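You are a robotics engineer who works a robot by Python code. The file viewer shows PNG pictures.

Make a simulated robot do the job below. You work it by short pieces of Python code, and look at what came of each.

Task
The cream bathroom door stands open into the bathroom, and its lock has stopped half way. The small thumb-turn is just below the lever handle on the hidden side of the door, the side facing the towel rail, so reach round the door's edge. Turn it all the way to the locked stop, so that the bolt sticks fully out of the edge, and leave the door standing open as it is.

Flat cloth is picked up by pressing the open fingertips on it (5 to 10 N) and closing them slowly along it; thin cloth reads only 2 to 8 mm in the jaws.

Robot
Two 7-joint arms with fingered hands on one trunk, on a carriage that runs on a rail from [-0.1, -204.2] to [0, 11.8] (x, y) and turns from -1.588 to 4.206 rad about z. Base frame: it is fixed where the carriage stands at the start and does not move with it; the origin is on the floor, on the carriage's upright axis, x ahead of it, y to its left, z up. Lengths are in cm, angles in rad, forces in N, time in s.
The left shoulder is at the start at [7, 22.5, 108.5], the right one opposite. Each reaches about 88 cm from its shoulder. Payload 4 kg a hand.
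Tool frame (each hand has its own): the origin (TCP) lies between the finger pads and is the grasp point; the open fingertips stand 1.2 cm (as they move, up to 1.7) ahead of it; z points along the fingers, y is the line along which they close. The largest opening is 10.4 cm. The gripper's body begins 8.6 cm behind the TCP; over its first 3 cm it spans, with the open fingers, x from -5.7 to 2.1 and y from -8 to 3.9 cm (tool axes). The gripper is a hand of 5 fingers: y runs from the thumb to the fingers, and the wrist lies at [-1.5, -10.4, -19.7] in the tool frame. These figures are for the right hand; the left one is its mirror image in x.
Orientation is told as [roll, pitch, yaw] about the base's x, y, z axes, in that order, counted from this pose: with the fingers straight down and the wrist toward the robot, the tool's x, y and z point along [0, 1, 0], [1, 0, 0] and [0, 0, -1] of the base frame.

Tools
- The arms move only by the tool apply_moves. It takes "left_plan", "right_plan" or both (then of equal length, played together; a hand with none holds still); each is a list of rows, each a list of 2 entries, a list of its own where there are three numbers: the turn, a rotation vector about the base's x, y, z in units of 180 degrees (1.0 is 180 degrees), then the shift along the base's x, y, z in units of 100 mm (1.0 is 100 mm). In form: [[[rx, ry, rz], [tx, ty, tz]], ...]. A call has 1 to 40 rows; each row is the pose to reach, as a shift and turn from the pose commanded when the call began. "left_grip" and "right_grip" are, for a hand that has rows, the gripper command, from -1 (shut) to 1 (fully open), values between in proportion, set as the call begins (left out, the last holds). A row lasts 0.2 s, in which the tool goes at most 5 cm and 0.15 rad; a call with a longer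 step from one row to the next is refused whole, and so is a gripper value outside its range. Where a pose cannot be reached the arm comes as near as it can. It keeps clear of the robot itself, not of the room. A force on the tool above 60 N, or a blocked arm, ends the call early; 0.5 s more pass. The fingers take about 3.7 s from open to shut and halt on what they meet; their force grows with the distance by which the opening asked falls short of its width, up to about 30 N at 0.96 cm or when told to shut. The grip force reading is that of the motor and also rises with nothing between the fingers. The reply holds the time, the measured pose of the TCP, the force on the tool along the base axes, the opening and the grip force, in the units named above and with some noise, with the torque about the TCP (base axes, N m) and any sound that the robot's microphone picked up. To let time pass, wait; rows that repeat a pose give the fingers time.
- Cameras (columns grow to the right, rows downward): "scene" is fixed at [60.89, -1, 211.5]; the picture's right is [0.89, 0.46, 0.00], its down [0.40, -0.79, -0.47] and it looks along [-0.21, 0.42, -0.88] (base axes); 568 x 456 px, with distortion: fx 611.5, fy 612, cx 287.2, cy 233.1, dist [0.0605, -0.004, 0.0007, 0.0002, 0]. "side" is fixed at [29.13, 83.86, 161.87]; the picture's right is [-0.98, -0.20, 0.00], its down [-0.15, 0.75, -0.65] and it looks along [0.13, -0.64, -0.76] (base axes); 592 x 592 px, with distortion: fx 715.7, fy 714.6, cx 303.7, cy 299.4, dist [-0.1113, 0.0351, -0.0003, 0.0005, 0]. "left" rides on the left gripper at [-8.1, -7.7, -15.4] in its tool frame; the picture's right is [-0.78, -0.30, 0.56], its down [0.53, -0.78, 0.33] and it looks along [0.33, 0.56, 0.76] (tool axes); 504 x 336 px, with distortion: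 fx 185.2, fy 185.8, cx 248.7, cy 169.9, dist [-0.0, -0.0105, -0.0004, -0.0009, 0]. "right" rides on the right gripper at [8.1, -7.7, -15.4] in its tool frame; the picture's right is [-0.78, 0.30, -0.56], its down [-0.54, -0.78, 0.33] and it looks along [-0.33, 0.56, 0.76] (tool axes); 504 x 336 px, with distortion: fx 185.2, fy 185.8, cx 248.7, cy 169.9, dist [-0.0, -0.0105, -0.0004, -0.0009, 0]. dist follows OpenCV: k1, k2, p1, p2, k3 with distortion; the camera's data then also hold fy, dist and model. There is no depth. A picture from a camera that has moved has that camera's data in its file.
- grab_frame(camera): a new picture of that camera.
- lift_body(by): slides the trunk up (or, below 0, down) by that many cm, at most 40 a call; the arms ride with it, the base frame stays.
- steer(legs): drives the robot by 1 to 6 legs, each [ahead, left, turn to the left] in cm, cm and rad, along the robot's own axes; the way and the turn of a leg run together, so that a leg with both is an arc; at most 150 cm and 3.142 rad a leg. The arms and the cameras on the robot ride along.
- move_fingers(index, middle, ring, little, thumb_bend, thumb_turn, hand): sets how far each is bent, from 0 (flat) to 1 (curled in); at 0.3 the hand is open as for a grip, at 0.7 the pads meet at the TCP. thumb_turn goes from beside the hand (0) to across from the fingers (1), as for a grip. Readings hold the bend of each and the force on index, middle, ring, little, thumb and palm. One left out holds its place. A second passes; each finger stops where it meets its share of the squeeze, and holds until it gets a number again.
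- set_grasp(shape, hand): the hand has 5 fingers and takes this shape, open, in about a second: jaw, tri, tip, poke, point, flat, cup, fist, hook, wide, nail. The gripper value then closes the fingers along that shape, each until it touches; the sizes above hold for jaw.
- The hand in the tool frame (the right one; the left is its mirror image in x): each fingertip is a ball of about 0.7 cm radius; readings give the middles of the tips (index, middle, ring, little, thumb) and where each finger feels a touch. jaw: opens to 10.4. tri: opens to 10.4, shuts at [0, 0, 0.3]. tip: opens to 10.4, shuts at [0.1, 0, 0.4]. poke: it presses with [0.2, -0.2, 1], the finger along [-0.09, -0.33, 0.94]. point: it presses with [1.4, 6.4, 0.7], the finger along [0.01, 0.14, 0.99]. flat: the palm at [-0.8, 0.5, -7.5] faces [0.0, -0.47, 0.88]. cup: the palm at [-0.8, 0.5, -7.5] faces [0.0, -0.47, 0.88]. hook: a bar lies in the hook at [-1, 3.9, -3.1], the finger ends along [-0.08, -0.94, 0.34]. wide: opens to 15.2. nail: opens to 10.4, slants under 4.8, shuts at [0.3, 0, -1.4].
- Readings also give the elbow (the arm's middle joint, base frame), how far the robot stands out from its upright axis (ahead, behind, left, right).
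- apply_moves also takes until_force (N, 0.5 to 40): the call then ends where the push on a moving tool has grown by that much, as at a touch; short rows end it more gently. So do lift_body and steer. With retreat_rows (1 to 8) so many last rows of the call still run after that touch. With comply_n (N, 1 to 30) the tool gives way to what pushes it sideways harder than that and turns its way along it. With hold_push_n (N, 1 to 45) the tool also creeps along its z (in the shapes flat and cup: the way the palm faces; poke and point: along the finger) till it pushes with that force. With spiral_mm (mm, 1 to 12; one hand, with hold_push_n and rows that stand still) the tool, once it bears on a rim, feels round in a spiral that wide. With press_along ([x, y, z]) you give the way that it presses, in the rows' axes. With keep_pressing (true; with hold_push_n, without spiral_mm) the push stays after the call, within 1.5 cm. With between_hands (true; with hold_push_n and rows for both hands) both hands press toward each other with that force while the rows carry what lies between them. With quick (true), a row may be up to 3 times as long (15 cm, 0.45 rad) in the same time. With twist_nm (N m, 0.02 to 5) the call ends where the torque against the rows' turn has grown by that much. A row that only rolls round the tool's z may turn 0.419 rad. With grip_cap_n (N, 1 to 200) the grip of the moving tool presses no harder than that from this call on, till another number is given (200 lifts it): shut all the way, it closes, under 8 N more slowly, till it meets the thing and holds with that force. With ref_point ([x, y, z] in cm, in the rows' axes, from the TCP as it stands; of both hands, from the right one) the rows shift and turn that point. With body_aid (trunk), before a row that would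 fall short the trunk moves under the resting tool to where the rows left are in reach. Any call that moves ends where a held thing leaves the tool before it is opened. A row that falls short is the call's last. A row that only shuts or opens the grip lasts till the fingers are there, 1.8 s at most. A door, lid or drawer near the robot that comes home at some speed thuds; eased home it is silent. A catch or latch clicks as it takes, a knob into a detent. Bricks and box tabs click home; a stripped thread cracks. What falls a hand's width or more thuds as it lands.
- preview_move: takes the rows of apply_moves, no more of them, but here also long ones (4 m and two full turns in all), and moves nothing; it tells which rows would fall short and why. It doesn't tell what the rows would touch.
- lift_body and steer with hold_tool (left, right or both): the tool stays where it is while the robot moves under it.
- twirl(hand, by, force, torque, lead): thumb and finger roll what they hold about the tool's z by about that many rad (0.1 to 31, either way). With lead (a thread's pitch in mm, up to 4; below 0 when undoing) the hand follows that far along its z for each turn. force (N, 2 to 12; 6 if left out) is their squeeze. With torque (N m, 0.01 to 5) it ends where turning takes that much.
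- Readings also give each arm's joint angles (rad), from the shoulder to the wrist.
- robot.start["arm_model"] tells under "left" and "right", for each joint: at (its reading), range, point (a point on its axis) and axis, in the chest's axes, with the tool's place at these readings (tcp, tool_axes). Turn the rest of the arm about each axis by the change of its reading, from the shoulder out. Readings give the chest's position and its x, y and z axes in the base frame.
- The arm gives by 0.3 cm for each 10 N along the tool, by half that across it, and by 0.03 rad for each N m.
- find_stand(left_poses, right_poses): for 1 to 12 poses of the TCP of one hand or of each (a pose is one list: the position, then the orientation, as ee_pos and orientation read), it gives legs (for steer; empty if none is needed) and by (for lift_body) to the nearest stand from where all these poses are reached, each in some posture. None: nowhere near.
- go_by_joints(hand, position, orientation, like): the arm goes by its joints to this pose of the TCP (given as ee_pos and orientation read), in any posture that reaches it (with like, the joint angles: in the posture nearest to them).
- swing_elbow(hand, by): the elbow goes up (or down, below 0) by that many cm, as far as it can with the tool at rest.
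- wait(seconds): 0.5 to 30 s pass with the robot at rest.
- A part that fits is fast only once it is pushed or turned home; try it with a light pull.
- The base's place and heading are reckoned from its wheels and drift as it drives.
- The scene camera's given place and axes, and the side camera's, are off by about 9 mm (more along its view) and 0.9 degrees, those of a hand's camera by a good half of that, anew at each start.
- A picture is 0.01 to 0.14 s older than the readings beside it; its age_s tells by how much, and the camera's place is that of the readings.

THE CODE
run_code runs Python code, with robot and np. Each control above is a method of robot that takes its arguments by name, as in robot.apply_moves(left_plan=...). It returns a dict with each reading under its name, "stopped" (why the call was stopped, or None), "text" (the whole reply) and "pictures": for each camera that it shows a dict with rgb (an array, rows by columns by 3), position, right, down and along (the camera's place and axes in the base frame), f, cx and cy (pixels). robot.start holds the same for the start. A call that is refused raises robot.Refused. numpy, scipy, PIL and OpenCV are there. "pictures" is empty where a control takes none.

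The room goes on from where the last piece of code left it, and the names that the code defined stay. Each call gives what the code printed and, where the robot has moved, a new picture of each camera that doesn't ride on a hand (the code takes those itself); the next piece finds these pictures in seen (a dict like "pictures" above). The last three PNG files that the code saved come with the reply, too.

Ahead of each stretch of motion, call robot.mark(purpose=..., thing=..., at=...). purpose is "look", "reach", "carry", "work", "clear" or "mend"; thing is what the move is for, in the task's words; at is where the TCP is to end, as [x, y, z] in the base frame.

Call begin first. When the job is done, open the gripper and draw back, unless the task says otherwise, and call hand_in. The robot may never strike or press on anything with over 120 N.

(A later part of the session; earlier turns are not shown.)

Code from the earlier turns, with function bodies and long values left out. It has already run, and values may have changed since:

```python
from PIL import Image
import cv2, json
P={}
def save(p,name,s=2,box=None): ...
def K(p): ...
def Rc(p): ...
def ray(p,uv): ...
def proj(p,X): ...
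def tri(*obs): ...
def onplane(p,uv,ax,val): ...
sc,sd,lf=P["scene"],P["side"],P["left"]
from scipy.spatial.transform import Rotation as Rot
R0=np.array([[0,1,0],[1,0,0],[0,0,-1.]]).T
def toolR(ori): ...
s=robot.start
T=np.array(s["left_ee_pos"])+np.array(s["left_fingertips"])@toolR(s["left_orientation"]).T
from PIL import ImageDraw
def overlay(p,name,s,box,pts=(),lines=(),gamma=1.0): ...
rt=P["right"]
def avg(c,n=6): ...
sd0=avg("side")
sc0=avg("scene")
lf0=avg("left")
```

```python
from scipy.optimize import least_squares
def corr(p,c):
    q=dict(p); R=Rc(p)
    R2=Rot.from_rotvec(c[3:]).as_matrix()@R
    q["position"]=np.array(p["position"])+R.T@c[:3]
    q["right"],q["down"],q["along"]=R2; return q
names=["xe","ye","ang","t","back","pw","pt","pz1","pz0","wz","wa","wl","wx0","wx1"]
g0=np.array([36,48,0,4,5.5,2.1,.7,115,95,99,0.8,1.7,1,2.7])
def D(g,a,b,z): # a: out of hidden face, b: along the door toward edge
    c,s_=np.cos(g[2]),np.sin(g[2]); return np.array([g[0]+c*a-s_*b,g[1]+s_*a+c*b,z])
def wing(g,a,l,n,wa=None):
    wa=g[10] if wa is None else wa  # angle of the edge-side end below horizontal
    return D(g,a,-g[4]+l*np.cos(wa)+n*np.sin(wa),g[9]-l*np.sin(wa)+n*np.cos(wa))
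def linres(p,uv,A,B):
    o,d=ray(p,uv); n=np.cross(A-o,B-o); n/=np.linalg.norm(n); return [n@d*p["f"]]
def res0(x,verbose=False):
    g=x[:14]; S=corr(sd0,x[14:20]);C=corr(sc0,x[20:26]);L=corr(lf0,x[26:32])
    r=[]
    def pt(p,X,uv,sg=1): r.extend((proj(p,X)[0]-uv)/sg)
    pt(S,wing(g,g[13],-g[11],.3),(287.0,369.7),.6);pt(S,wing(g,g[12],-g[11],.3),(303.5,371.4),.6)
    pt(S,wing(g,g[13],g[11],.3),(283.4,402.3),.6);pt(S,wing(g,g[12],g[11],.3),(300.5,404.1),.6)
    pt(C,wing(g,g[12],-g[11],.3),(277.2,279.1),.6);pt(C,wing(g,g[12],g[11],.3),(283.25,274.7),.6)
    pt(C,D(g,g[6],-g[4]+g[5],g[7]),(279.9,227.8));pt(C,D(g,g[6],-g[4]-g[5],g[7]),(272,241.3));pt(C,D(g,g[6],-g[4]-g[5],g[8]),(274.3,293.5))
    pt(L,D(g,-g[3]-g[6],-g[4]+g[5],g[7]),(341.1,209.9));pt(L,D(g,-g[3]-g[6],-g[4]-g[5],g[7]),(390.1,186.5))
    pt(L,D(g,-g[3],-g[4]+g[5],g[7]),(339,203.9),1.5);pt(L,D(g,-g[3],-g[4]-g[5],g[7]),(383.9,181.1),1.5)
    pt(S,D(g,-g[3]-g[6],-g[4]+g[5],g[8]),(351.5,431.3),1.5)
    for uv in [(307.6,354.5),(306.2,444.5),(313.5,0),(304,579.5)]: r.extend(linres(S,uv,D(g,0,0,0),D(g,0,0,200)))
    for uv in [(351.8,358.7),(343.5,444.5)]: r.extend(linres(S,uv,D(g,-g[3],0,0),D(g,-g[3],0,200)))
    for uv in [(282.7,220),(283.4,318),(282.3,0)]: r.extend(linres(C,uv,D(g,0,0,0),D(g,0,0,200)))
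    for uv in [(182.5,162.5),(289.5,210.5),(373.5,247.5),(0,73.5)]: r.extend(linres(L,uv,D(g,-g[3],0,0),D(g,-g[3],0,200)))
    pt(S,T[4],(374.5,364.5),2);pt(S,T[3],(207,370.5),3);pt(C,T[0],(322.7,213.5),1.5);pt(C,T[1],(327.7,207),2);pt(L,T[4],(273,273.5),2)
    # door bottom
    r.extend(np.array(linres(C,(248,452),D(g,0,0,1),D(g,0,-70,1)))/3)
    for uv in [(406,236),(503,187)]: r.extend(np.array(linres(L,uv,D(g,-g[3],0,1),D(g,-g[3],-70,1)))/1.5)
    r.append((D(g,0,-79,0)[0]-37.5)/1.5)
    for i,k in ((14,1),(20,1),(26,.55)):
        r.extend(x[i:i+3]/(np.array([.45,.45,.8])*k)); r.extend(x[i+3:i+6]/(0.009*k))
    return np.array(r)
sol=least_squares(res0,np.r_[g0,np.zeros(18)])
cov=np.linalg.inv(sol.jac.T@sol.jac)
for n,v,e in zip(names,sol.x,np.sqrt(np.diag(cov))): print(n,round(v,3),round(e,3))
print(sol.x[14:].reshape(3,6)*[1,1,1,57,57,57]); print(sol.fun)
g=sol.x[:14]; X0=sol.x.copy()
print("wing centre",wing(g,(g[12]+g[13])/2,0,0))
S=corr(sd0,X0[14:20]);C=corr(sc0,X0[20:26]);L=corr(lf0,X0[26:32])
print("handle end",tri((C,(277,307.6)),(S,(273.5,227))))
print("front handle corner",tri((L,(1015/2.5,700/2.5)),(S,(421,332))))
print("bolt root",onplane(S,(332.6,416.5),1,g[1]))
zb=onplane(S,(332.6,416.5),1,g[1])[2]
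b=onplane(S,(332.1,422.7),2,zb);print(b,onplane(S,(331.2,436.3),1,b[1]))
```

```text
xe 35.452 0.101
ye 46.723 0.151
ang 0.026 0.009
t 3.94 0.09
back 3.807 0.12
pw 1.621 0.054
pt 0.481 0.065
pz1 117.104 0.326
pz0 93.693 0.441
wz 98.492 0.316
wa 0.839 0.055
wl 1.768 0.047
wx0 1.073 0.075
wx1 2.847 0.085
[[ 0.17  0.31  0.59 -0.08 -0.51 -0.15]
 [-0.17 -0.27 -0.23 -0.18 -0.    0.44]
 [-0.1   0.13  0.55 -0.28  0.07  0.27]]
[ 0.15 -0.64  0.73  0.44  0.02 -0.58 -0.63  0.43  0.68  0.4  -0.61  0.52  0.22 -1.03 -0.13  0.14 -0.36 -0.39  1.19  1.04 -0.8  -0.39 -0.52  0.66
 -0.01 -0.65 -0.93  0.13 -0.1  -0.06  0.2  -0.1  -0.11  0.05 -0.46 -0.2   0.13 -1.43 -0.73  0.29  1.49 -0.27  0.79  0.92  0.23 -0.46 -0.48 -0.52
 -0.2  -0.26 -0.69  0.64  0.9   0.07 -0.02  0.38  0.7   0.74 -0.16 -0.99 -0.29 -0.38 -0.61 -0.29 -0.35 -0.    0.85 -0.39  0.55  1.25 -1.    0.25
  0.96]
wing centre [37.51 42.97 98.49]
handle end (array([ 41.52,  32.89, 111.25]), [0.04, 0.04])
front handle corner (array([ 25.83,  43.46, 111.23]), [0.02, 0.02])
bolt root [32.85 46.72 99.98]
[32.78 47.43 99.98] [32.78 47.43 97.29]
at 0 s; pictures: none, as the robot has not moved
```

```python
AM=robot.start["arm_model"]["left"]
q0=np.array(AM["at"]);PT=np.array(AM["point"]);AX=np.array(AM["axis"]);AX/=np.linalg.norm(AX,axis=1)[:,None]
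RG=np.array(AM["range"]);TA=np.array(AM["tool_axes"]).T
def fk(q,chest=(0,0,108.6),hd=0):
    R=Rot.from_rotvec([0,0,hd]).as_matrix();t=np.array(chest,float);pts=[]
    for i in range(7):
        pts.append(R@PT[i]+t)
        Ri=cv2.Rodrigues(AX[i]*(q[i]-q0[i]))[0]
        t=t+R@(PT[i]-Ri@PT[i]);R=R@Ri
    return R@np.array(AM["tcp"])+t,R@TA,np.array(pts)
def ik(p,R,qs,chest=(0,0,108.6),hd=0,ez=None,w=0.05):
    def f(q):
        a,b,pts=fk(q,chest,hd)
        r=np.r_[a-p,20*Rot.from_matrix(b@R.T).as_rotvec(),w*(q-qs)]
        return r if ez is None else np.r_[r,0.1*(pts[3,2]-ez)]
    s_=least_squares(f,np.clip(qs,RG[:,0]+.011,RG[:,1]-.011),bounds=(RG[:,0]+.01,RG[:,1]-.01))
    return s_.x,np.linalg.norm(s_.fun[:6])
Rs=toolR(s["left_orientation"]);ps=np.array(s["left_ee_pos"])
for y in (49.8,50.2,50.6): print("index MCP",Rs.T@(onplane(C,(309.5,187.5),1,y)-ps))
def handR(pitch,yaw,roll):
    p=np.radians(pitch)
    R=np.array([[1,0,0],[0,-np.sin(p),np.cos(p)],[0,-np.cos(p),-np.sin(p)]]).T
    R=Rot.from_rotvec([0,np.radians(roll),0]).as_matrix()@R
    return Rot.from_rotvec([0,0,-np.radians(yaw)]).as_matrix()@R
tipP=np.array([-1.4,6.3,0.0])
def segdist(a,b,c,d):
    A=np.linspace(a,b,40);B=np.linspace(c,d,60);return np.min(np.linalg.norm(A[:,None]-B[None],axis=2))
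bolt=np.array([32.8,47.5,98.6])
for dy in (0,5,11.8):
  for pitch,yaw,roll in [(55,0,15),(55,8,15),(65,0,15),(65,5,15),(75,0,15),(75,10,10)]:
    R=handR(pitch,yaw,roll)
    for tp in (wing(g,2.0,-1.25,4),wing(g,2.0,-1.25,1.0,0)):
        p=tp-R@tipP
        q,e=ik(p,R,q0,(0,dy,108.6));_,_,pts=fk(q,(0,dy,108.6))
        print(dy,pitch,yaw,roll,"err %.2f"%e,q,"elbow",pts[3],"wrist",pts[5],"vis %.1f"%segdist(pts[3],pts[5],bolt,S["position"]))
```

```text
index MCP [-1.72  3.51 -8.29]
index MCP [-1.32  3.34 -7.6 ]
index MCP [-0.92  3.16 -6.91]
0 55 0 15 err 0.43 [-1.14  1.7   1.03  1.07  2.85 -1.99 -1.53] elbow [ 12.93  56.   110.2 ] wrist [ 41.75  69.92 108.11] vis 9.3
0 55 0 15 err 0.00 [ 0.4   1.3  -0.14  1.21  2.54 -2.   -1.25] elbow [ 12.52  55.14 100.6 ] wrist [ 42.07  66.75 105.07] vis 10.5
0 55 8 15 err 1.92 [-1.07  1.75  0.92  1.08  2.85 -2.   -1.61] elbow [ 14.38  55.64 111.26] wrist [ 43.75  68.2  108.43] vis 7.4
0 55 8 15 err 0.01 [ 1.61  1.38 -1.74  1.12  2.81 -2.   -1.57] elbow [ 15.36  55.52 108.59] wrist [ 45.5   65.87 105.07] vis 7.4
0 65 0 15 err 0.00 [-0.85  1.76  0.75  1.08  2.76 -1.99 -1.55] elbow [ 13.78  55.63 112.62] wrist [ 43.09  68.62 111.77] vis 6.7
0 65 0 15 err 0.00 [ 0.65  1.37 -0.4   1.24  2.47 -2.   -1.27] elbow [ 13.09  55.64 103.6 ] wrist [ 43.17  65.23 109.17] vis 7.9
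0 65 5 15 err 0.48 [-0.74  1.86  0.5   1.06  2.85 -2.   -1.69] elbow [ 15.55  54.78 115.29] wrist [ 44.7   67.74 111.95] vis 4.7
0 65 5 15 err 0.01 [ 1.29  1.4  -1.2   1.19  2.58 -2.   -1.42] elbow [ 14.47  55.7  107.17] wrist [ 45.2   64.65 109.17] vis 6.5
0 75 0 15 err 0.00 [-0.78  1.78  0.77  1.13  2.6  -1.99 -1.51] elbow [ 14.02  55.43 113.7 ] wrist [ 44.1   66.39 115.56] vis 4.2
0 75 0 15 err 0.00 [ 1.02  1.41 -0.77  1.29  2.38 -2.   -1.28] elbow [ 13.68  55.81 106.18] wrist [ 44.18  63.   112.96] vis 5.1
0 75 10 10 err 0.00 [-0.69  1.93  0.49  1.08  2.72 -2.   -1.8 ] elbow [ 16.47  54.01 117.41] wrist [ 46.52  65.13 116.08] vis 1.4
0 75 10 10 err 0.00 [-0.86  1.82  0.8   1.24  2.61 -1.91 -1.66] elbow [ 15.23  55.13 113.83] wrist [ 46.6   61.74 113.48] vis 2.1
5 55 0 15 err 0.00 [ 0.38  1.25  0.02  1.29  2.51 -2.   -1.11] elbow [12.82 59.75 99.32] wrist [ 41.99  70.14 107.67] vis 13.3
5 55 0 15 err 0.00 [ 0.3   1.06  0.22  1.42  2.36 -2.   -0.99] elbow [13.56 57.43 93.73] wrist [ 42.07  66.75 105.07] vis 12.6
5 55 8 15 err 0.01 [ 1.19  1.39 -1.12  1.2   2.74 -2.   -1.39] elbow [ 14.56  60.64 106.48] wrist [ 45.42  69.27 107.67] vis 11.0
5 55 8 15 err 0.00 [ 0.51  1.21 -0.21  1.33  2.51 -2.   -1.18] elbow [14.83 59.12 98.65] wrist [ 45.51  65.88 105.07] vis 11.5
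5 65 0 15 err 0.00 [-0.69  1.71  0.65  1.31  2.76 -1.84 -1.44] elbow [ 11.94  61.02 112.08] wrist [ 43.09  68.62 111.77] vis 9.0
5 65 0 15 err 0.00 [ 0.41  1.17  0.05  1.44  2.32 -2.   -1.02] elbow [14.03 58.89 97.41] wrist [ 43.17  65.23 109.17] vis 10.2
5 65 5 15 err 0.00 [-0.83  1.77  0.75  1.26  2.78 -1.9  -1.51] elbow [ 13.96  60.55 112.98] wrist [ 45.12  68.04 111.77] vis 8.0
5 65 5 15 err 0.00 [ 0.58  1.24 -0.22  1.39  2.4  -2.   -1.13] elbow [ 14.87  59.53 100.1 ] wrist [ 45.2   64.65 109.17] vis 9.6
5 75 0 15 err 0.00 [-0.67  1.74  0.71  1.34  2.62 -1.86 -1.38] elbow [ 12.61  60.76 113.3 ] wrist [ 44.1   66.39 115.56] vis 6.4
5 75 0 15 err 0.00 [ 0.6   1.26 -0.17  1.47  2.28 -2.   -1.04] elbow [ 14.65  59.78 100.9 ] wrist [ 44.19  63.   112.96] vis 7.5
5 75 10 10 err 0.00 [-0.8   1.82  0.81  1.29  2.63 -1.92 -1.57] elbow [ 14.89  60.12 114.38] wrist [ 46.52  65.13 116.08] vis 4.8
5 75 10 10 err 0.00 [ 0.93  1.3  -0.6   1.42  2.34 -2.   -1.27] elbow [ 16.04  60.   103.94] wrist [ 46.6   61.74 113.48] vis 6.4
11.8 55 0 15 err 0.00 [ 0.36  0.95  0.3   1.54  2.32 -2.   -0.79] elbow [15.59 62.31 91.23] wrist [ 41.99  70.14 107.67] vis 15.6
11.8 55 0 15 err 0.00 [ 0.33  0.81  0.35  1.64  2.21 -2.   -0.73] elbow [16.28 59.38 87.51] wrist [ 42.08  66.75 105.07] vis 14.3
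11.8 55 8 15 err 0.00 [ 0.49  1.07  0.01  1.45  2.44 -2.   -0.95] elbow [16.34 64.18 95.18] wrist [ 45.43  69.27 107.67] vis 15.1
11.8 55 8 15 err 0.00 [ 0.42  0.91  0.12  1.55  2.31 -2.   -0.87] elbow [17.22 61.39 90.67] wrist [ 45.51  65.88 105.07] vis 14.1
11.8 65 0 15 err 0.00 [ 0.47  1.08  0.13  1.55  2.3  -2.   -0.83] elbow [15.84 64.42 95.4 ] wrist [ 43.09  68.62 111.77] vis 13.4
11.8 65 0 15 err 0.00 [ 0.42  0.93  0.21  1.66  2.19 -2.   -0.75] elbow [16.82 61.89 91.22] wrist [ 43.17  65.23 109.17] vis 12.3
11.8 65 5 15 err 0.00 [ 0.58  1.14 -0.07  1.5   2.37 -2.   -0.93] elbow [16.42 65.18 97.75] wrist [ 45.12  68.04 111.77] vis 13.1
11.8 65 5 15 err 0.00 [ 0.49  0.99  0.06  1.6   2.25 -2.   -0.84] elbow [17.48 62.79 93.16] wrist [ 45.2   64.65 109.17] vis 12.3
11.8 75 0 15 err 0.00 [ 0.65  1.19 -0.11  1.57  2.28 -2.   -0.86] elbow [16.31 65.79 99.57] wrist [ 44.1   66.39 115.56] vis 10.8
11.8 75 0 15 err 0.00 [ 0.55  1.05  0.03  1.67  2.17 -2.   -0.77] elbow [17.55 63.75 95.13] wrist [ 44.19  63.   112.96] vis 10.0
11.8 75 10 10 err 0.00 [ 0.9   1.24 -0.45  1.52  2.34 -2.   -1.09] elbow [ 17.48  66.13 102.52] wrist [ 46.52  65.13 116.08] vis 10.1
11.8 75 10 10 err 0.00 [ 0.7   1.09 -0.2   1.62  2.22 -2.   -0.98] elbow [18.81 64.33 97.7 ] wrist [ 46.6   61.74 113.48] vis 9.6
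at 0 s; pictures: none, as the robot has not moved
```

```python
from scipy.spatial.transform import Slerp
BOX={"door":([31.4,-32,0],[35.8,46.9,210]),"bolt":([32.2,46,97],[33.4,48.4,100.2]),"plate":([35,41,93.5],[36.3,45,117.3]),
 "hneck":([35,42,109.6],[42.4,44.2,111.6]),"hlever":([40.7,32,109.6],[42.6,44.2,111.6]),"fhandle":([25.2,32,109.6],[32,44.2,111.6]),
 "washer":([22,56.5,0],[79,115,84]),"wall":([72,-32,0],[90,115,220])}
def bd(X,b): return np.linalg.norm(np.maximum(np.maximum(np.array(b[0])-X,X-np.array(b[1])),0),axis=-1)
def hand_spheres(shape):
    H=[("cam",[-8.1,-7.7,-15.4],2.8),("wrist",[1.5,-10.4,-19.7],5.5),("flange",[1.5,-6,-14],3.7)]
    for x in (-.6,1.7,4):
        for t in np.linspace(0,1,4): H.append(("palm",[x,-3.5+6*t,-11.5+3.6*t],2.0))
    if shape=="jaw":
        for t in np.linspace(0,1,4):
            H.append(("thumb",[0,-3.5-2.4*t,-8+8*t],1.2))
            for x in (-1,1.1,2.8,4.4): H.append(("fing",[x,4.5+1.7*t,-6+6.3*t],1.2))
    else:
        for t in np.linspace(0,1,6): H.append(("index",[-1.4,3.4+2.9*t,-7.6+7.6*t],1.1-.35*t))
        for x in (0,2.3,4.3):
            for y in (-3.5,0,2.5): H.append(("fist",[x,y,-2.9],1.7))
    return H
def clearance(p,R,pts,shape):
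    out=[]
    Sp=[(n,p+R@np.array(c),r) for n,c,r in hand_spheres(shape)]
    if pts is not None:
        Sp+=[("fore",X,5) for X in np.linspace(pts[3],pts[5],8)]+[("upper",X,6) for X in np.linspace(pts[1],pts[3],8)]
    for n,X,r in Sp:
        for k,b in BOX.items(): out.append((round(float(bd(X,b)-r),1),n,k))
    out.sort(); res=[];seen_=set()
    for o in out:
        if o[1] not in seen_: res.append(o);seen_.add(o[1])
    return res[:3]
def rows_from(p0,Ra,poses):
    return [[list(Rot.from_matrix(R@Ra.T).as_rotvec()/np.pi),list((p-p0)/10)] for p,R in poses]
def bez(cp,t):
    cp=[np.array(c,float) for c in cp]
    while len(cp)>1: cp=[a+(b-a)*t for a,b in zip(cp,cp[1:])]
    return cp[0]
def slerp(Ra,Rb,t): return Rot.from_rotvec(Rot.from_matrix(Rb@Ra.T).as_rotvec()*t).as_matrix()@Ra
HD=-0.15;DY=11.5
Rz=lambda a:Rot.from_rotvec([0,0,a]).as_matrix()
RW=handR(62,8,14)
R1=slerp(Rs,Rz(-HD)@RW,0.5)
tip0=ps+Rs@tipP
tip1=np.array([37,53,114.])
N=8
poses1=[]
for i in range(1,N+1):
    t=i/N;R=slerp(Rs,R1,t**1.25);tp=bez([tip0,[40.5,54,116.3],tip1],t);poses1.append((tp-R@tipP,R))
q=q0.copy()
print("start",clearance(ps,Rs,fk(q)[2],"jaw"))
for p,R in poses1:
    q,e=ik(p,R,q);pts=fk(q)[2];print("%.2f"%e,p,q,pts[3],pts[5],clearance(p,R,pts,"jaw"))
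for t in (.33,.66,1):
    p,R,pts=fk(q,(0,DY*t,108.6),HD*t);print("drive",p,pts[3],clearance(p,R,pts,"jaw"))
tip2=p+R@tipP;R2=R
tip3=wing(g,2.4,-1.2,4.0);print(tip2,tip3)
for i in range(1,9):
    t=i/8;R=slerp(R2,RW,t);tp=bez([tip2,[40,50,105],tip3],t);p=tp-R@tipP
    q,e=ik(p,R,q,(0,DY,108.6),HD);pts=fk(q,(0,DY,108.6),HD)[2];print("%.2f"%e,p,q,pts[3],pts[5],clearance(p,R,pts,"point"),"vis %.1f"%segdist(pts[3],pts[5],bolt,S["position"]))
for tp in (wing(g,2.0,-1.25,1.0),wing(g,2.0,-1.25,1.0,0),wing(g,2.0,1.25,1.0),wing(g,2.0,1.25,1.0,1.57)):
    p=tp-R@tipP
    q,e=ik(p,R,q,(0,DY,108.6),HD);pts=fk(q,(0,DY,108.6),HD)[2];print("%.2f"%e,p,q,pts[3],pts[5],clearance(p,R,pts,"point"),"vis %.1f"%segdist(pts[3],pts[5],bolt,S["position"]))
rows1=rows_from(ps,Rs,poses1)
print(robot.preview_move(left_plan=rows1)["text"])
```

```text
start [(1.0, 'cam', 'door'), (2.0, 'palm', 'door'), (2.8, 'flange', 'door')]
0.00 [ 35.11  52.75 116.32] [ 0.21  1.51  0.83  1.72  1.62 -1.95  0.1 ] [  8.45  56.53 108.27] [ 24.63  55.24 135.93] [(1.7, 'cam', 'door'), (3.4, 'palm', 'door'), (4.6, 'flange', 'door')]
0.00 [ 34.86  53.95 116.06] [ 0.22  1.49  0.83  1.65  1.65 -1.96  0.  ] [  8.59  56.51 107.61] [ 24.43  57.78 135.47] [(2.7, 'cam', 'door'), (4.7, 'palm', 'door'), (5.5, 'fing', 'door')]
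0.00 [ 34.6   55.04 115.7 ] [ 0.23  1.47  0.84  1.58  1.69 -1.97 -0.1 ] [  8.71  56.48 107.12] [ 24.34  60.39 134.84] [(4.3, 'cam', 'door'), (5.8, 'palm', 'door'), (6.1, 'fing', 'door')]
0.00 [ 34.34  55.99 115.25] [ 0.23  1.46  0.83  1.51  1.74 -1.99 -0.21] [  8.8   56.46 106.8 ] [ 24.41  62.95 134.05] [(6.3, 'cam', 'door'), (6.3, 'fing', 'door'), (6.8, 'palm', 'door')]
0.00 [ 34.07  56.78 114.7 ] [ 0.21  1.46  0.84  1.43  1.81 -2.   -0.31] [  8.77  56.46 106.71] [ 24.67  65.41 133.08] [(6.2, 'fing', 'door'), (7.6, 'palm', 'door'), (8.5, 'cam', 'door')]
0.00 [ 33.8   57.4  114.07] [ 0.08  1.47  0.92  1.35  1.9  -2.   -0.42] [  8.34  56.49 107.01] [ 25.13  67.69 131.94] [(6.0, 'fing', 'door'), (8.4, 'palm', 'door'), (10.6, 'cam', 'door')]
0.00 [ 33.53  57.83 113.34] [-0.14  1.49  1.06  1.28  2.   -2.   -0.54] [  7.84  56.53 107.59] [ 25.81  69.74 130.63] [(5.7, 'fing', 'door'), (9.0, 'palm', 'door'), (11.8, 'upper', 'fhandle')]
0.00 [ 33.26  58.05 112.53] [-0.6   1.51  1.42  1.2   2.13 -2.   -0.67] [  7.27  56.56 108.48] [ 26.7   71.49 129.16] [(5.3, 'fing', 'door'), (9.4, 'palm', 'door'), (12.1, 'upper', 'fhandle')]
drive [ 36.09  60.13 112.53] [ 10.06  59.92 108.48] [(8.0, 'fing', 'door'), (10.1, 'upper', 'fhandle'), (11.5, 'palm', 'door')]
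drive [ 38.84  62.07 112.53] [ 12.83  63.15 108.48] [(8.5, 'upper', 'fhandle'), (10.7, 'fing', 'door'), (13.9, 'palm', 'door')]
drive [ 41.56  63.93 112.53] [ 15.64  66.34 108.48] [(7.0, 'upper', 'fhandle'), (13.5, 'fing', 'door'), (16.5, 'palm', 'door')]
[ 44.51  58.38 114.  ] [ 37.89  45.15 102.06]
0.00 [ 41.    62.07 110.15] [-0.63  1.46  1.37  1.28  2.22 -1.97 -0.71] [ 14.6   66.44 106.87] [ 37.76  77.3  126.21] [(7.5, 'upper', 'fhandle'), (11.4, 'index', 'door'), (14.0, 'fist', 'door')] vis 12.1
0.00 [ 40.53  60.28 107.95] [-0.65  1.42  1.32  1.35  2.29 -1.94 -0.77] [ 13.78  66.45 105.69] [ 38.61  76.31 123.43] [(7.9, 'upper', 'fhandle'), (9.2, 'index', 'door'), (12.1, 'fist', 'door')] vis 12.6
0.00 [ 40.14  58.53 105.95] [-0.67  1.39  1.26  1.4   2.36 -1.92 -0.83] [ 13.2   66.43 104.9 ] [ 39.61  75.23 120.82] [(7.3, 'index', 'door'), (8.2, 'upper', 'fhandle'), (10.3, 'fist', 'door')] vis 13.0
0.00 [ 39.83  56.83 104.14] [-0.69  1.38  1.2   1.44  2.42 -1.9  -0.91] [ 12.89  66.41 104.47] [ 40.75  74.05 118.39] [(5.5, 'index', 'door'), (8.3, 'upper', 'fhandle'), (8.6, 'fist', 'door')] vis 13.2
0.00 [ 39.6   55.19 102.52] [-0.71  1.38  1.13  1.47  2.48 -1.88 -0.99] [ 12.86  66.4  104.4 ] [ 42.01  72.76 116.15] [(3.9, 'index', 'door'), (7.0, 'fist', 'door'), (8.3, 'upper', 'fhandle')] vis 13.2
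0.00 [ 39.44  53.6  101.1 ] [-0.73  1.39  1.06  1.49  2.54 -1.87 -1.08] [ 13.13  66.41 104.67] [ 43.37  71.37 114.1 ] [(2.7, 'index', 'door'), (5.6, 'fist', 'door'), (7.2, 'palm', 'door')] vis 13.1
0.00 [39.34 52.06 99.87] [-0.75  1.42  1.    1.51  2.6  -1.86 -1.17] [ 13.71  66.42 105.26] [ 44.81  69.86 112.26] [(1.8, 'index', 'plate'), (4.4, 'fist', 'door'), (6.1, 'palm', 'door')] vis 12.7
0.00 [39.3  50.57 98.85] [-0.78  1.46  0.94  1.52  2.65 -1.86 -1.27] [ 14.61  66.4  106.16] [ 46.31  68.25 110.62] [(0.8, 'index', 'plate'), (3.4, 'fist', 'door'), (5.1, 'palm', 'door')] vis 12.2
0.00 [38.96 48.3  96.88] [-0.8   1.44  0.9   1.6   2.64 -1.77 -1.28] [ 14.05  66.42 105.62] [ 45.97  65.98 108.66] [(0.5, 'index', 'plate'), (2.3, 'fist', 'door'), (3.5, 'palm', 'door')] vis 11.8
0.00 [38.99 47.14 96.28] [-0.81  1.44  0.89  1.64  2.64 -1.73 -1.29] [ 14.07  66.42 105.63] [ 46.    64.82 108.06] [(0.5, 'index', 'plate'), (2.0, 'fist', 'plate'), (3.0, 'palm', 'door')] vis 11.4
0.00 [38.92 49.97 95.02] [-0.82  1.43  0.87  1.55  2.62 -1.8  -1.35] [ 13.91  66.42 105.5 ] [ 45.93  67.65 106.8 ] [(0.5, 'index', 'plate'), (2.7, 'fist', 'door'), (4.4, 'palm', 'door')] vis 13.2
0.00 [38.93 49.39 94.03] [-0.83  1.43  0.85  1.57  2.62 -1.77 -1.37] [ 13.89  66.42 105.47] [ 45.94  67.07 105.81] [(0.5, 'index', 'plate'), (2.5, 'fist', 'door'), (4.0, 'palm', 'door')] vis 13.2
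every row is in reach
left fingertips at the last pose, as now bent (base frame): [[37.2, 53.8, 113.4], [38.4, 54.9, 113.0], [39.6, 56.2, 113.0], [40.4, 58.0, 114.5], [28.9, 61.8, 111.2]]
at 0 s; pictures: scene, side
```

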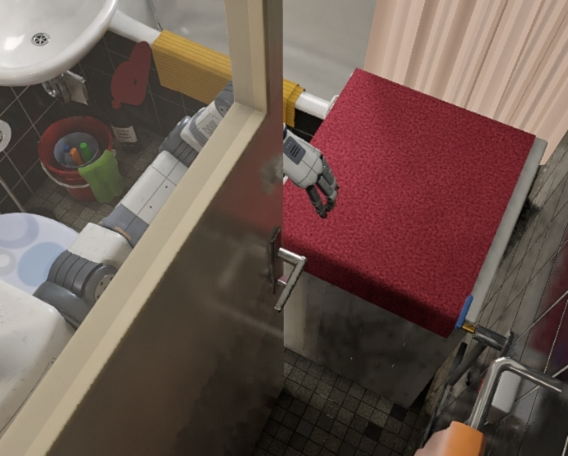

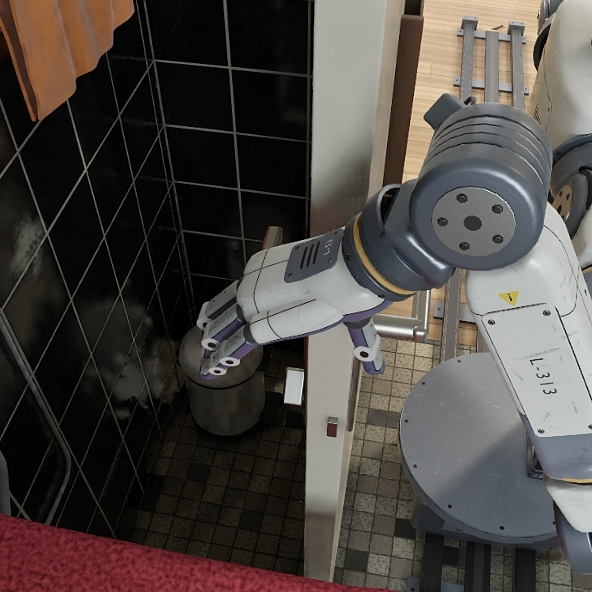

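```python
tip1=np.array([37,52.5,110.5]);N=9
poses1=[]
for i in range(1,N+1):
    t=i/N;R=slerp(Rs,R1,t**1.5);tp=bez([tip0,[40.5,54.5,114],tip1],t);poses1.append((tp-R@tipP,R))
q=q0.copy()
for p,R in poses1:
    q,e=ik(p,R,q);pts=fk(q)[2];print("%.2f"%e,p,q,p+R@np.array([-8.1,-7.7,-15.4]),clearance(p,R,pts,"jaw"))
rows1=rows_from(ps,Rs,poses1)
pv=robot.preview_move(left_plan=rows1)["text"];print(pv)
if pv.startswith("every row"):
    robot.mark(purpose="reach",thing="thumb-turn",at=list(poses1[-1][0]))
    r=robot.apply_moves(left_plan=rows1);print(r["text"]);r1=r
    lf1=avg("left",4);sd1=avg("side",4);sc1=avg("scene",4);save(lf1,"left.png",2.5)
```

```text
0.00 [ 35.11  52.59 115.88] [ 0.21  1.5   0.83  1.75  1.6  -1.96  0.13] [ 27.13  44.87 131.33] [(1.5, 'cam', 'door'), (3.2, 'palm', 'door'), (4.1, 'flange', 'door')]
0.00 [ 34.85  53.63 115.22] [ 0.22  1.46  0.84  1.71  1.6  -1.98  0.05] [ 26.41  46.61 130.76] [(2.2, 'cam', 'door'), (4.3, 'palm', 'door'), (5.3, 'fing', 'door')]
0.00 [ 34.58  54.6  114.5 ] [ 0.22  1.43  0.85  1.67  1.62 -1.99 -0.03] [ 25.59  48.52 130.13] [(3.2, 'cam', 'door'), (5.3, 'palm', 'door'), (5.9, 'fing', 'door')]
0.00 [ 34.32  55.46 113.73] [ 0.19  1.41  0.9   1.62  1.65 -2.   -0.12] [ 24.75  50.54 129.42] [(4.8, 'cam', 'door'), (6.1, 'palm', 'door'), (6.3, 'fing', 'door')]
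0.00 [ 34.06  56.2  112.9 ] [ 0.13  1.39  0.94  1.56  1.7  -2.   -0.22] [ 23.95  52.65 128.62] [(6.4, 'fing', 'door'), (6.6, 'cam', 'door'), (7.0, 'palm', 'door')]
0.00 [ 33.82  56.8  112.01] [ 0.07  1.39  0.98  1.5   1.77 -2.   -0.31] [ 23.24  54.81 127.71] [(6.2, 'fing', 'door'), (7.7, 'palm', 'door'), (8.6, 'cam', 'door')]
0.00 [ 33.6   57.24 111.07] [ 0.    1.39  1.01  1.43  1.85 -2.   -0.42] [ 22.7   56.99 126.66] [(5.9, 'fing', 'door'), (8.2, 'palm', 'door'), (10.5, 'cam', 'door')]
0.00 [ 33.42  57.5  110.08] [-0.09  1.4   1.03  1.36  1.94 -2.   -0.53] [ 22.36  59.12 125.48] [(5.4, 'fing', 'door'), (8.6, 'palm', 'door'), (12.1, 'upper', 'fhandle')]
0.00 [ 33.26  57.55 109.03] [-0.21  1.41  1.06  1.3   2.06 -2.   -0.65] [ 22.27  61.18 124.13] [(4.8, 'fing', 'door'), (8.9, 'palm', 'door'), (12.3, 'upper', 'fhandle')]
every row is in reach
left fingertips at the last pose, as now bent (base frame): [[37.2, 53.3, 109.9], [38.4, 54.4, 109.5], [39.6, 55.7, 109.5], [40.4, 57.5, 111.0], [28.9, 61.3, 107.7]]
time: 2.4
left_ee_pos: [33.38, 57.67, 108.97]
left_orientation: [-0.221, -0.188, -0.709]
left_ft_force: [-0.4, 0.1, 0.8]
left_ft_torque: [-0.02, -0.01, -0.02]
left_opening: 10.36
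left_finger_force: 0.1
left_shape: jaw
left_bend: [0.3, 0.3, 0.3, 0.3, 0.3, 0.97]
left_finger forces: [0.0, 0.1, 0.0, 0.0, 0.1, 0.1]
left_fingertips: [[-0.51, 5.77, 0.24], [1.12, 5.92, 0.38], [2.81, 6.01, -0.01], [4.33, 5.69, -1.99], [-0.01, -5.91, 0.23]]
left_joint angles: [-0.127, 1.403, 1.005, 1.299, 2.039, -2.007, -0.644]
left_elbow: [7.57, 56.33, 104.6]
right_ee_pos: [48.11, -64.78, 116.5]
right_orientation: [0.0, 0.0, 0.002]
right_ft_force: [-0.9, -0.3, 0.3]
right_ft_torque: [0.02, 0.0, 0.03]
right_opening: 10.33
right_finger_force: 0.1
right_shape: jaw
right_bend: [0.3, 0.3, 0.3, 0.3, 0.3, 0.97]
right_finger forces: [0.1, 0.1, 0.0, 0.1, 0.1, 0.0]
right_fingertips: [[0.58, 5.84, 0.3], [-1.03, 5.87, 0.41], [-2.77, 5.92, 0.01], [-4.34, 5.75, -1.92], [0.0, -5.88, 0.18]]
right_joint angles: [-0.213, 1.988, 0.487, 0.974, 2.032, -1.396, -0.37]
right_elbow: [11.72, -53.06, 122.64]
left joints allow a turn about the tool's z of: [0.175, -1.571]
trunk travel left (down, up): [-58.0, 36.0]
robot x, y, heading: [-0.15, -0.05, -0.003]
stands out: [55.7, 22.8, 76.7, 226.2]
chest position: [-0.02, 0.05, 108.64]
chest axes: [[1.0, 0.0, 0.0001], [0.0, 1.0, 0.0], [-0.0001, 0.0, 1.0]]
at 2 s; pictures: scene, side, left.png
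```

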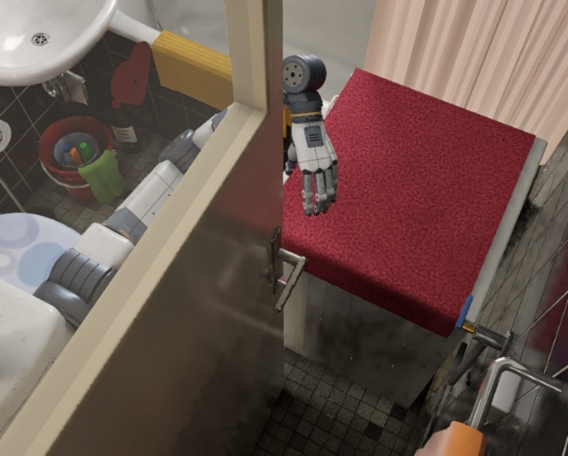

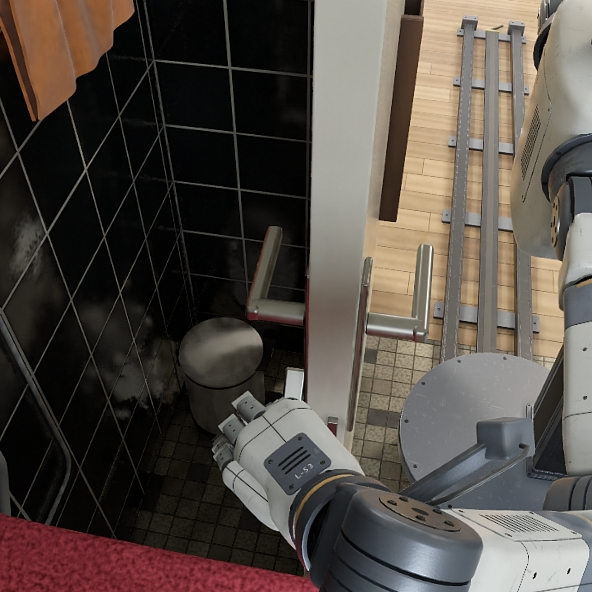

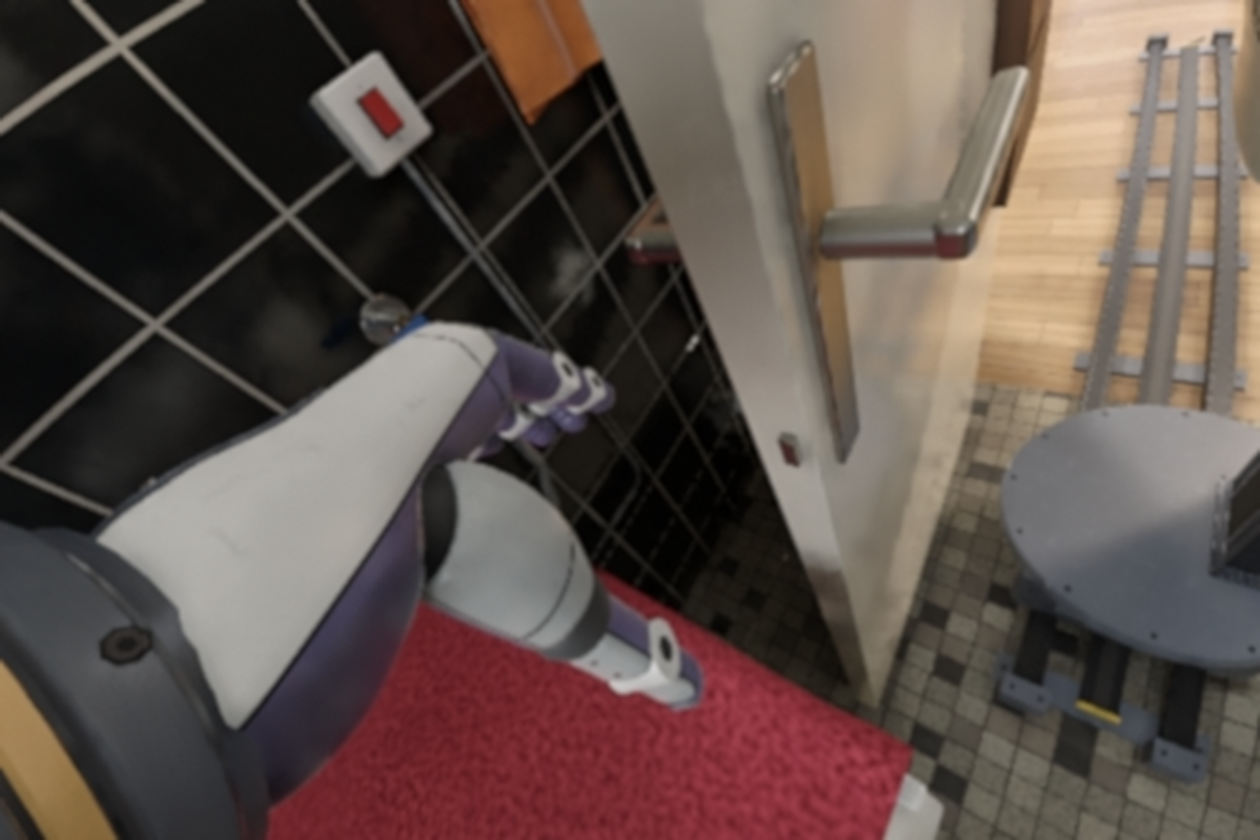

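```python
pe=Rz(HD)@np.array(r1["left_ee_pos"])+[0,DY,0]
robot.mark(purpose="reach",thing="thumb-turn",at=list(pe))
r=robot.steer(legs=[[-0.8,11.4,HD]]);print(r["text"])
if not r["stopped"]:
    r=robot.set_grasp(shape="point",hand="left")
def show(r):
    print("stopped:",r["stopped"])
    print("\n".join(l for l in r["text"].split("\n") if not l.startswith(("right_","trunk","stands","chest axes"))))
show(r);r2=r
lf2=avg("left",4);sd2=avg("side",4);sc2=avg("scene",4);save(lf2,"left.png",2.5)
save(avg("right",1),"right.png",1.5)
```

```text
time: 4.2
left_ee_pos: [41.45, 63.05, 109.11]
left_orientation: [-0.22, -0.189, -0.862]
left_ft_force: [0.6, -0.1, 0.1]
left_ft_torque: [0.02, 0.01, 0.02]
left_opening: 10.36
left_finger_force: 0.1
left_shape: jaw
left_bend: [0.3, 0.3, 0.3, 0.3, 0.3, 0.97]
left_finger forces: [0.0, 0.0, 0.1, 0.0, 0.0, 0.0]
left_fingertips: [[-0.51, 5.77, 0.24], [1.12, 5.92, 0.38], [2.81, 6.01, -0.01], [4.33, 5.69, -1.99], [-0.01, -5.91, 0.23]]
left_joint angles: [-0.126, 1.403, 1.004, 1.299, 2.04, -2.007, -0.642]
left_elbow: [15.67, 65.71, 104.31]
right_ee_pos: [38.12, -60.07, 116.4]
right_orientation: [0.001, -0.001, -0.149]
right_ft_force: [0.2, -0.5, -0.2]
right_ft_torque: [0.03, -0.02, 0.03]
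right_opening: 10.33
right_finger_force: 0.1
right_shape: jaw
right_bend: [0.3, 0.3, 0.3, 0.3, 0.3, 0.97]
right_finger forces: [0.1, 0.0, 0.0, 0.1, 0.0, 0.1]
right_fingertips: [[0.58, 5.84, 0.3], [-1.03, 5.87, 0.41], [-2.77, 5.92, 0.01], [-4.34, 5.75, -1.92], [0.0, -5.88, 0.18]]
right_joint angles: [-0.213, 1.99, 0.487, 0.974, 2.032, -1.396, -0.37]
right_elbow: [3.61, -43.53, 122.61]
trunk travel left (down, up): [-58.1, 35.9]
robot x, y, heading: [-0.32, 11.61, -0.15]
stands out: [55.7, 22.8, 76.6, 236.6]
chest position: [0.03, 11.15, 108.68]
chest axes: [[0.989, -0.148, 0.0001], [0.148, 0.989, 0.0005], [-0.0001, -0.0005, 1.0]]
stopped: None
time: 5.8
left_ee_pos: [41.5, 63.08, 108.98]
left_orientation: [-0.225, -0.188, -0.859]
left_ft_force: [-0.5, 0.9, 0.1]
left_ft_torque: [0.03, -0.01, -0.01]
left_opening: 9.61
left_finger_force: 0.1
left_shape: point
left_bend: [0.3, 0.98, 0.98, 0.96, 0.0, 0.3]
left_finger forces: [0.1, 0.1, 0.0, 0.0, 0.1, 0.0]
left_fingertips: [[-1.23, 6.07, 0.1], [0.97, -0.65, -5.51], [2.46, -0.97, -5.87], [3.67, -1.04, -6.15], [-2.75, 3.75, -2.51]]
left_joint angles: [-0.126, 1.403, 1.004, 1.299, 2.039, -2.007, -0.642]
left_elbow: [15.79, 65.5, 104.54]
robot x, y, heading: [-0.32, 11.63, -0.15]
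chest position: [-0.05, 11.18, 108.48]
at 6 s; pictures: scene, side, left.png, right.png
```

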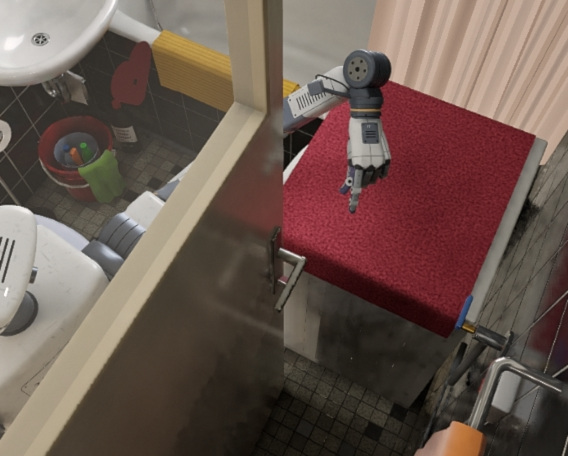

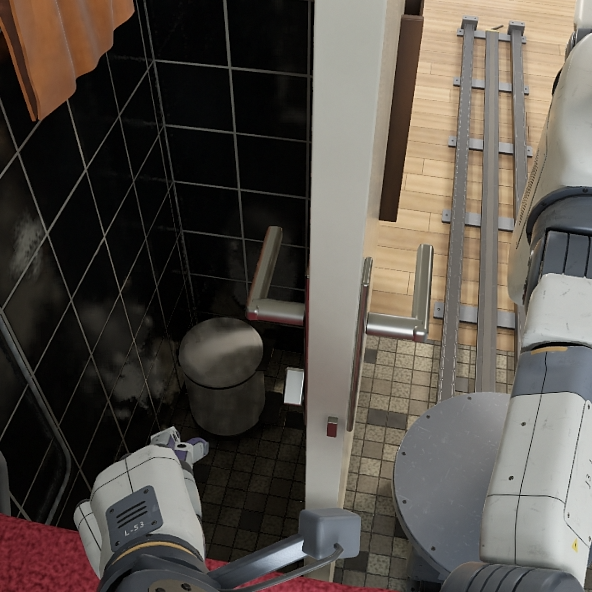

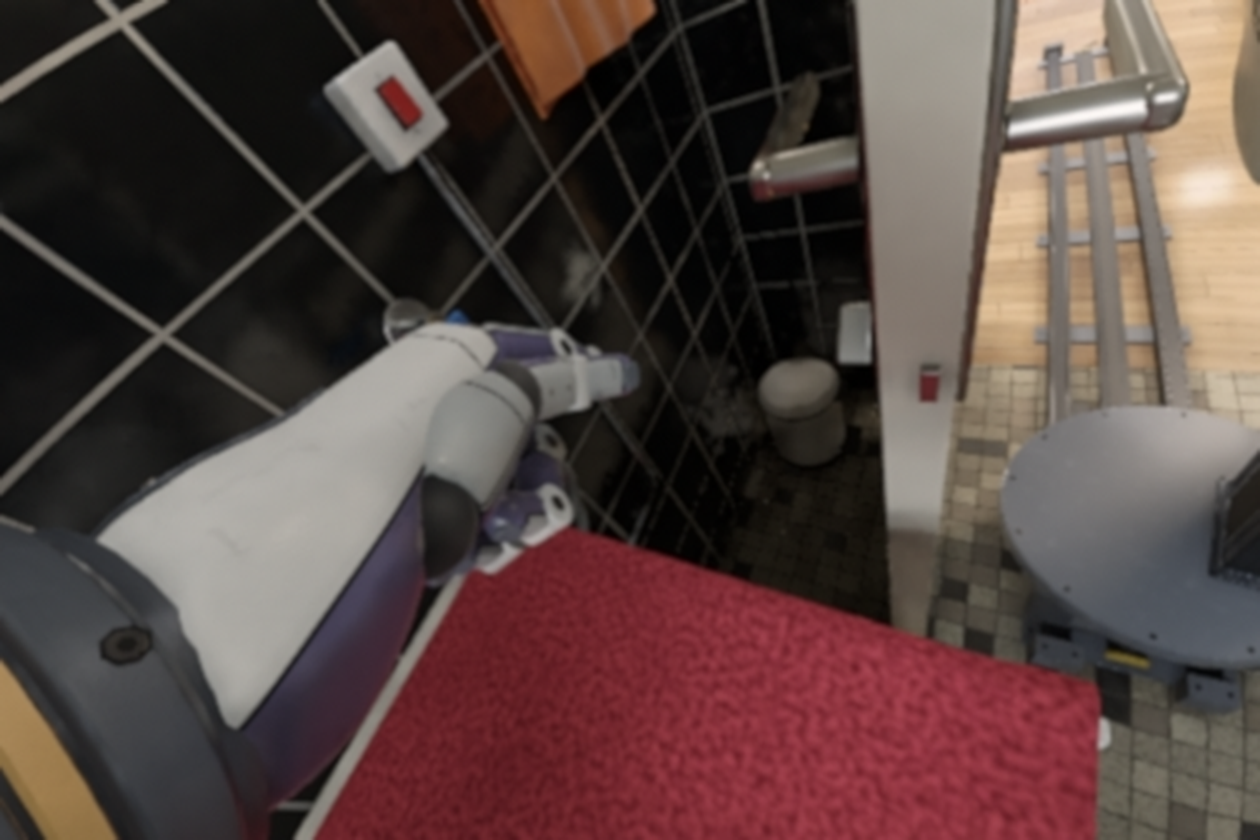

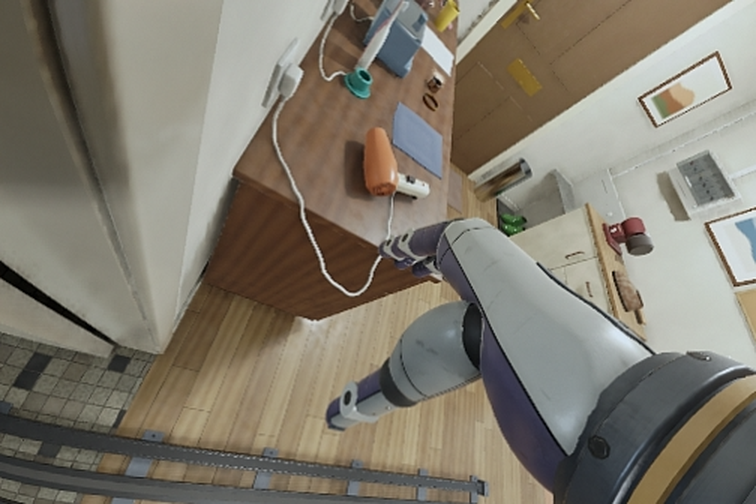

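```python
rr=robot.grab_frame(camera="left");print(rr["text"])
def pose(r): return np.array(r["left_ee_pos"]),toolR(r["left_orientation"])
def tips(r):
    p,R=pose(r);return p+np.array(r["left_fingertips"])@R.T
def model_lines(g,wa=None):
    c=[wing(g,a,l,.3,wa) for a,l in [(g[12],-g[11]),(g[13],-g[11]),(g[13],g[11]),(g[12],g[11])]]
    return [(c[i],c[(i+1)%4]) for i in range(4)]+[(D(g,a,0,90),D(g,a,0,118)) for a in (0,-g[3])]
T2=tips(r2);print(T2)
overlay(corr(lf2,X0[26:32]),"a.png",6,(195,30,410,190),T2,model_lines(g),.7)
overlay(corr(sc2,X0[20:26]),"b.png",6,(260,140,400,320),T2,model_lines(g),.7)
overlay(corr(sd2,X0[14:20]),"c.png",4,(130,220,440,490),T2,model_lines(g),.7)
```

```text
taken
[[ 44.45  57.79 110.29]
 [ 42.1   65.71 113.92]
 [ 43.05  66.96 113.88]
 [ 43.95  67.82 113.87]
 [ 41.93  59.34 112.69]]
at 6 s; pictures: a.png, b.png, c.png
```

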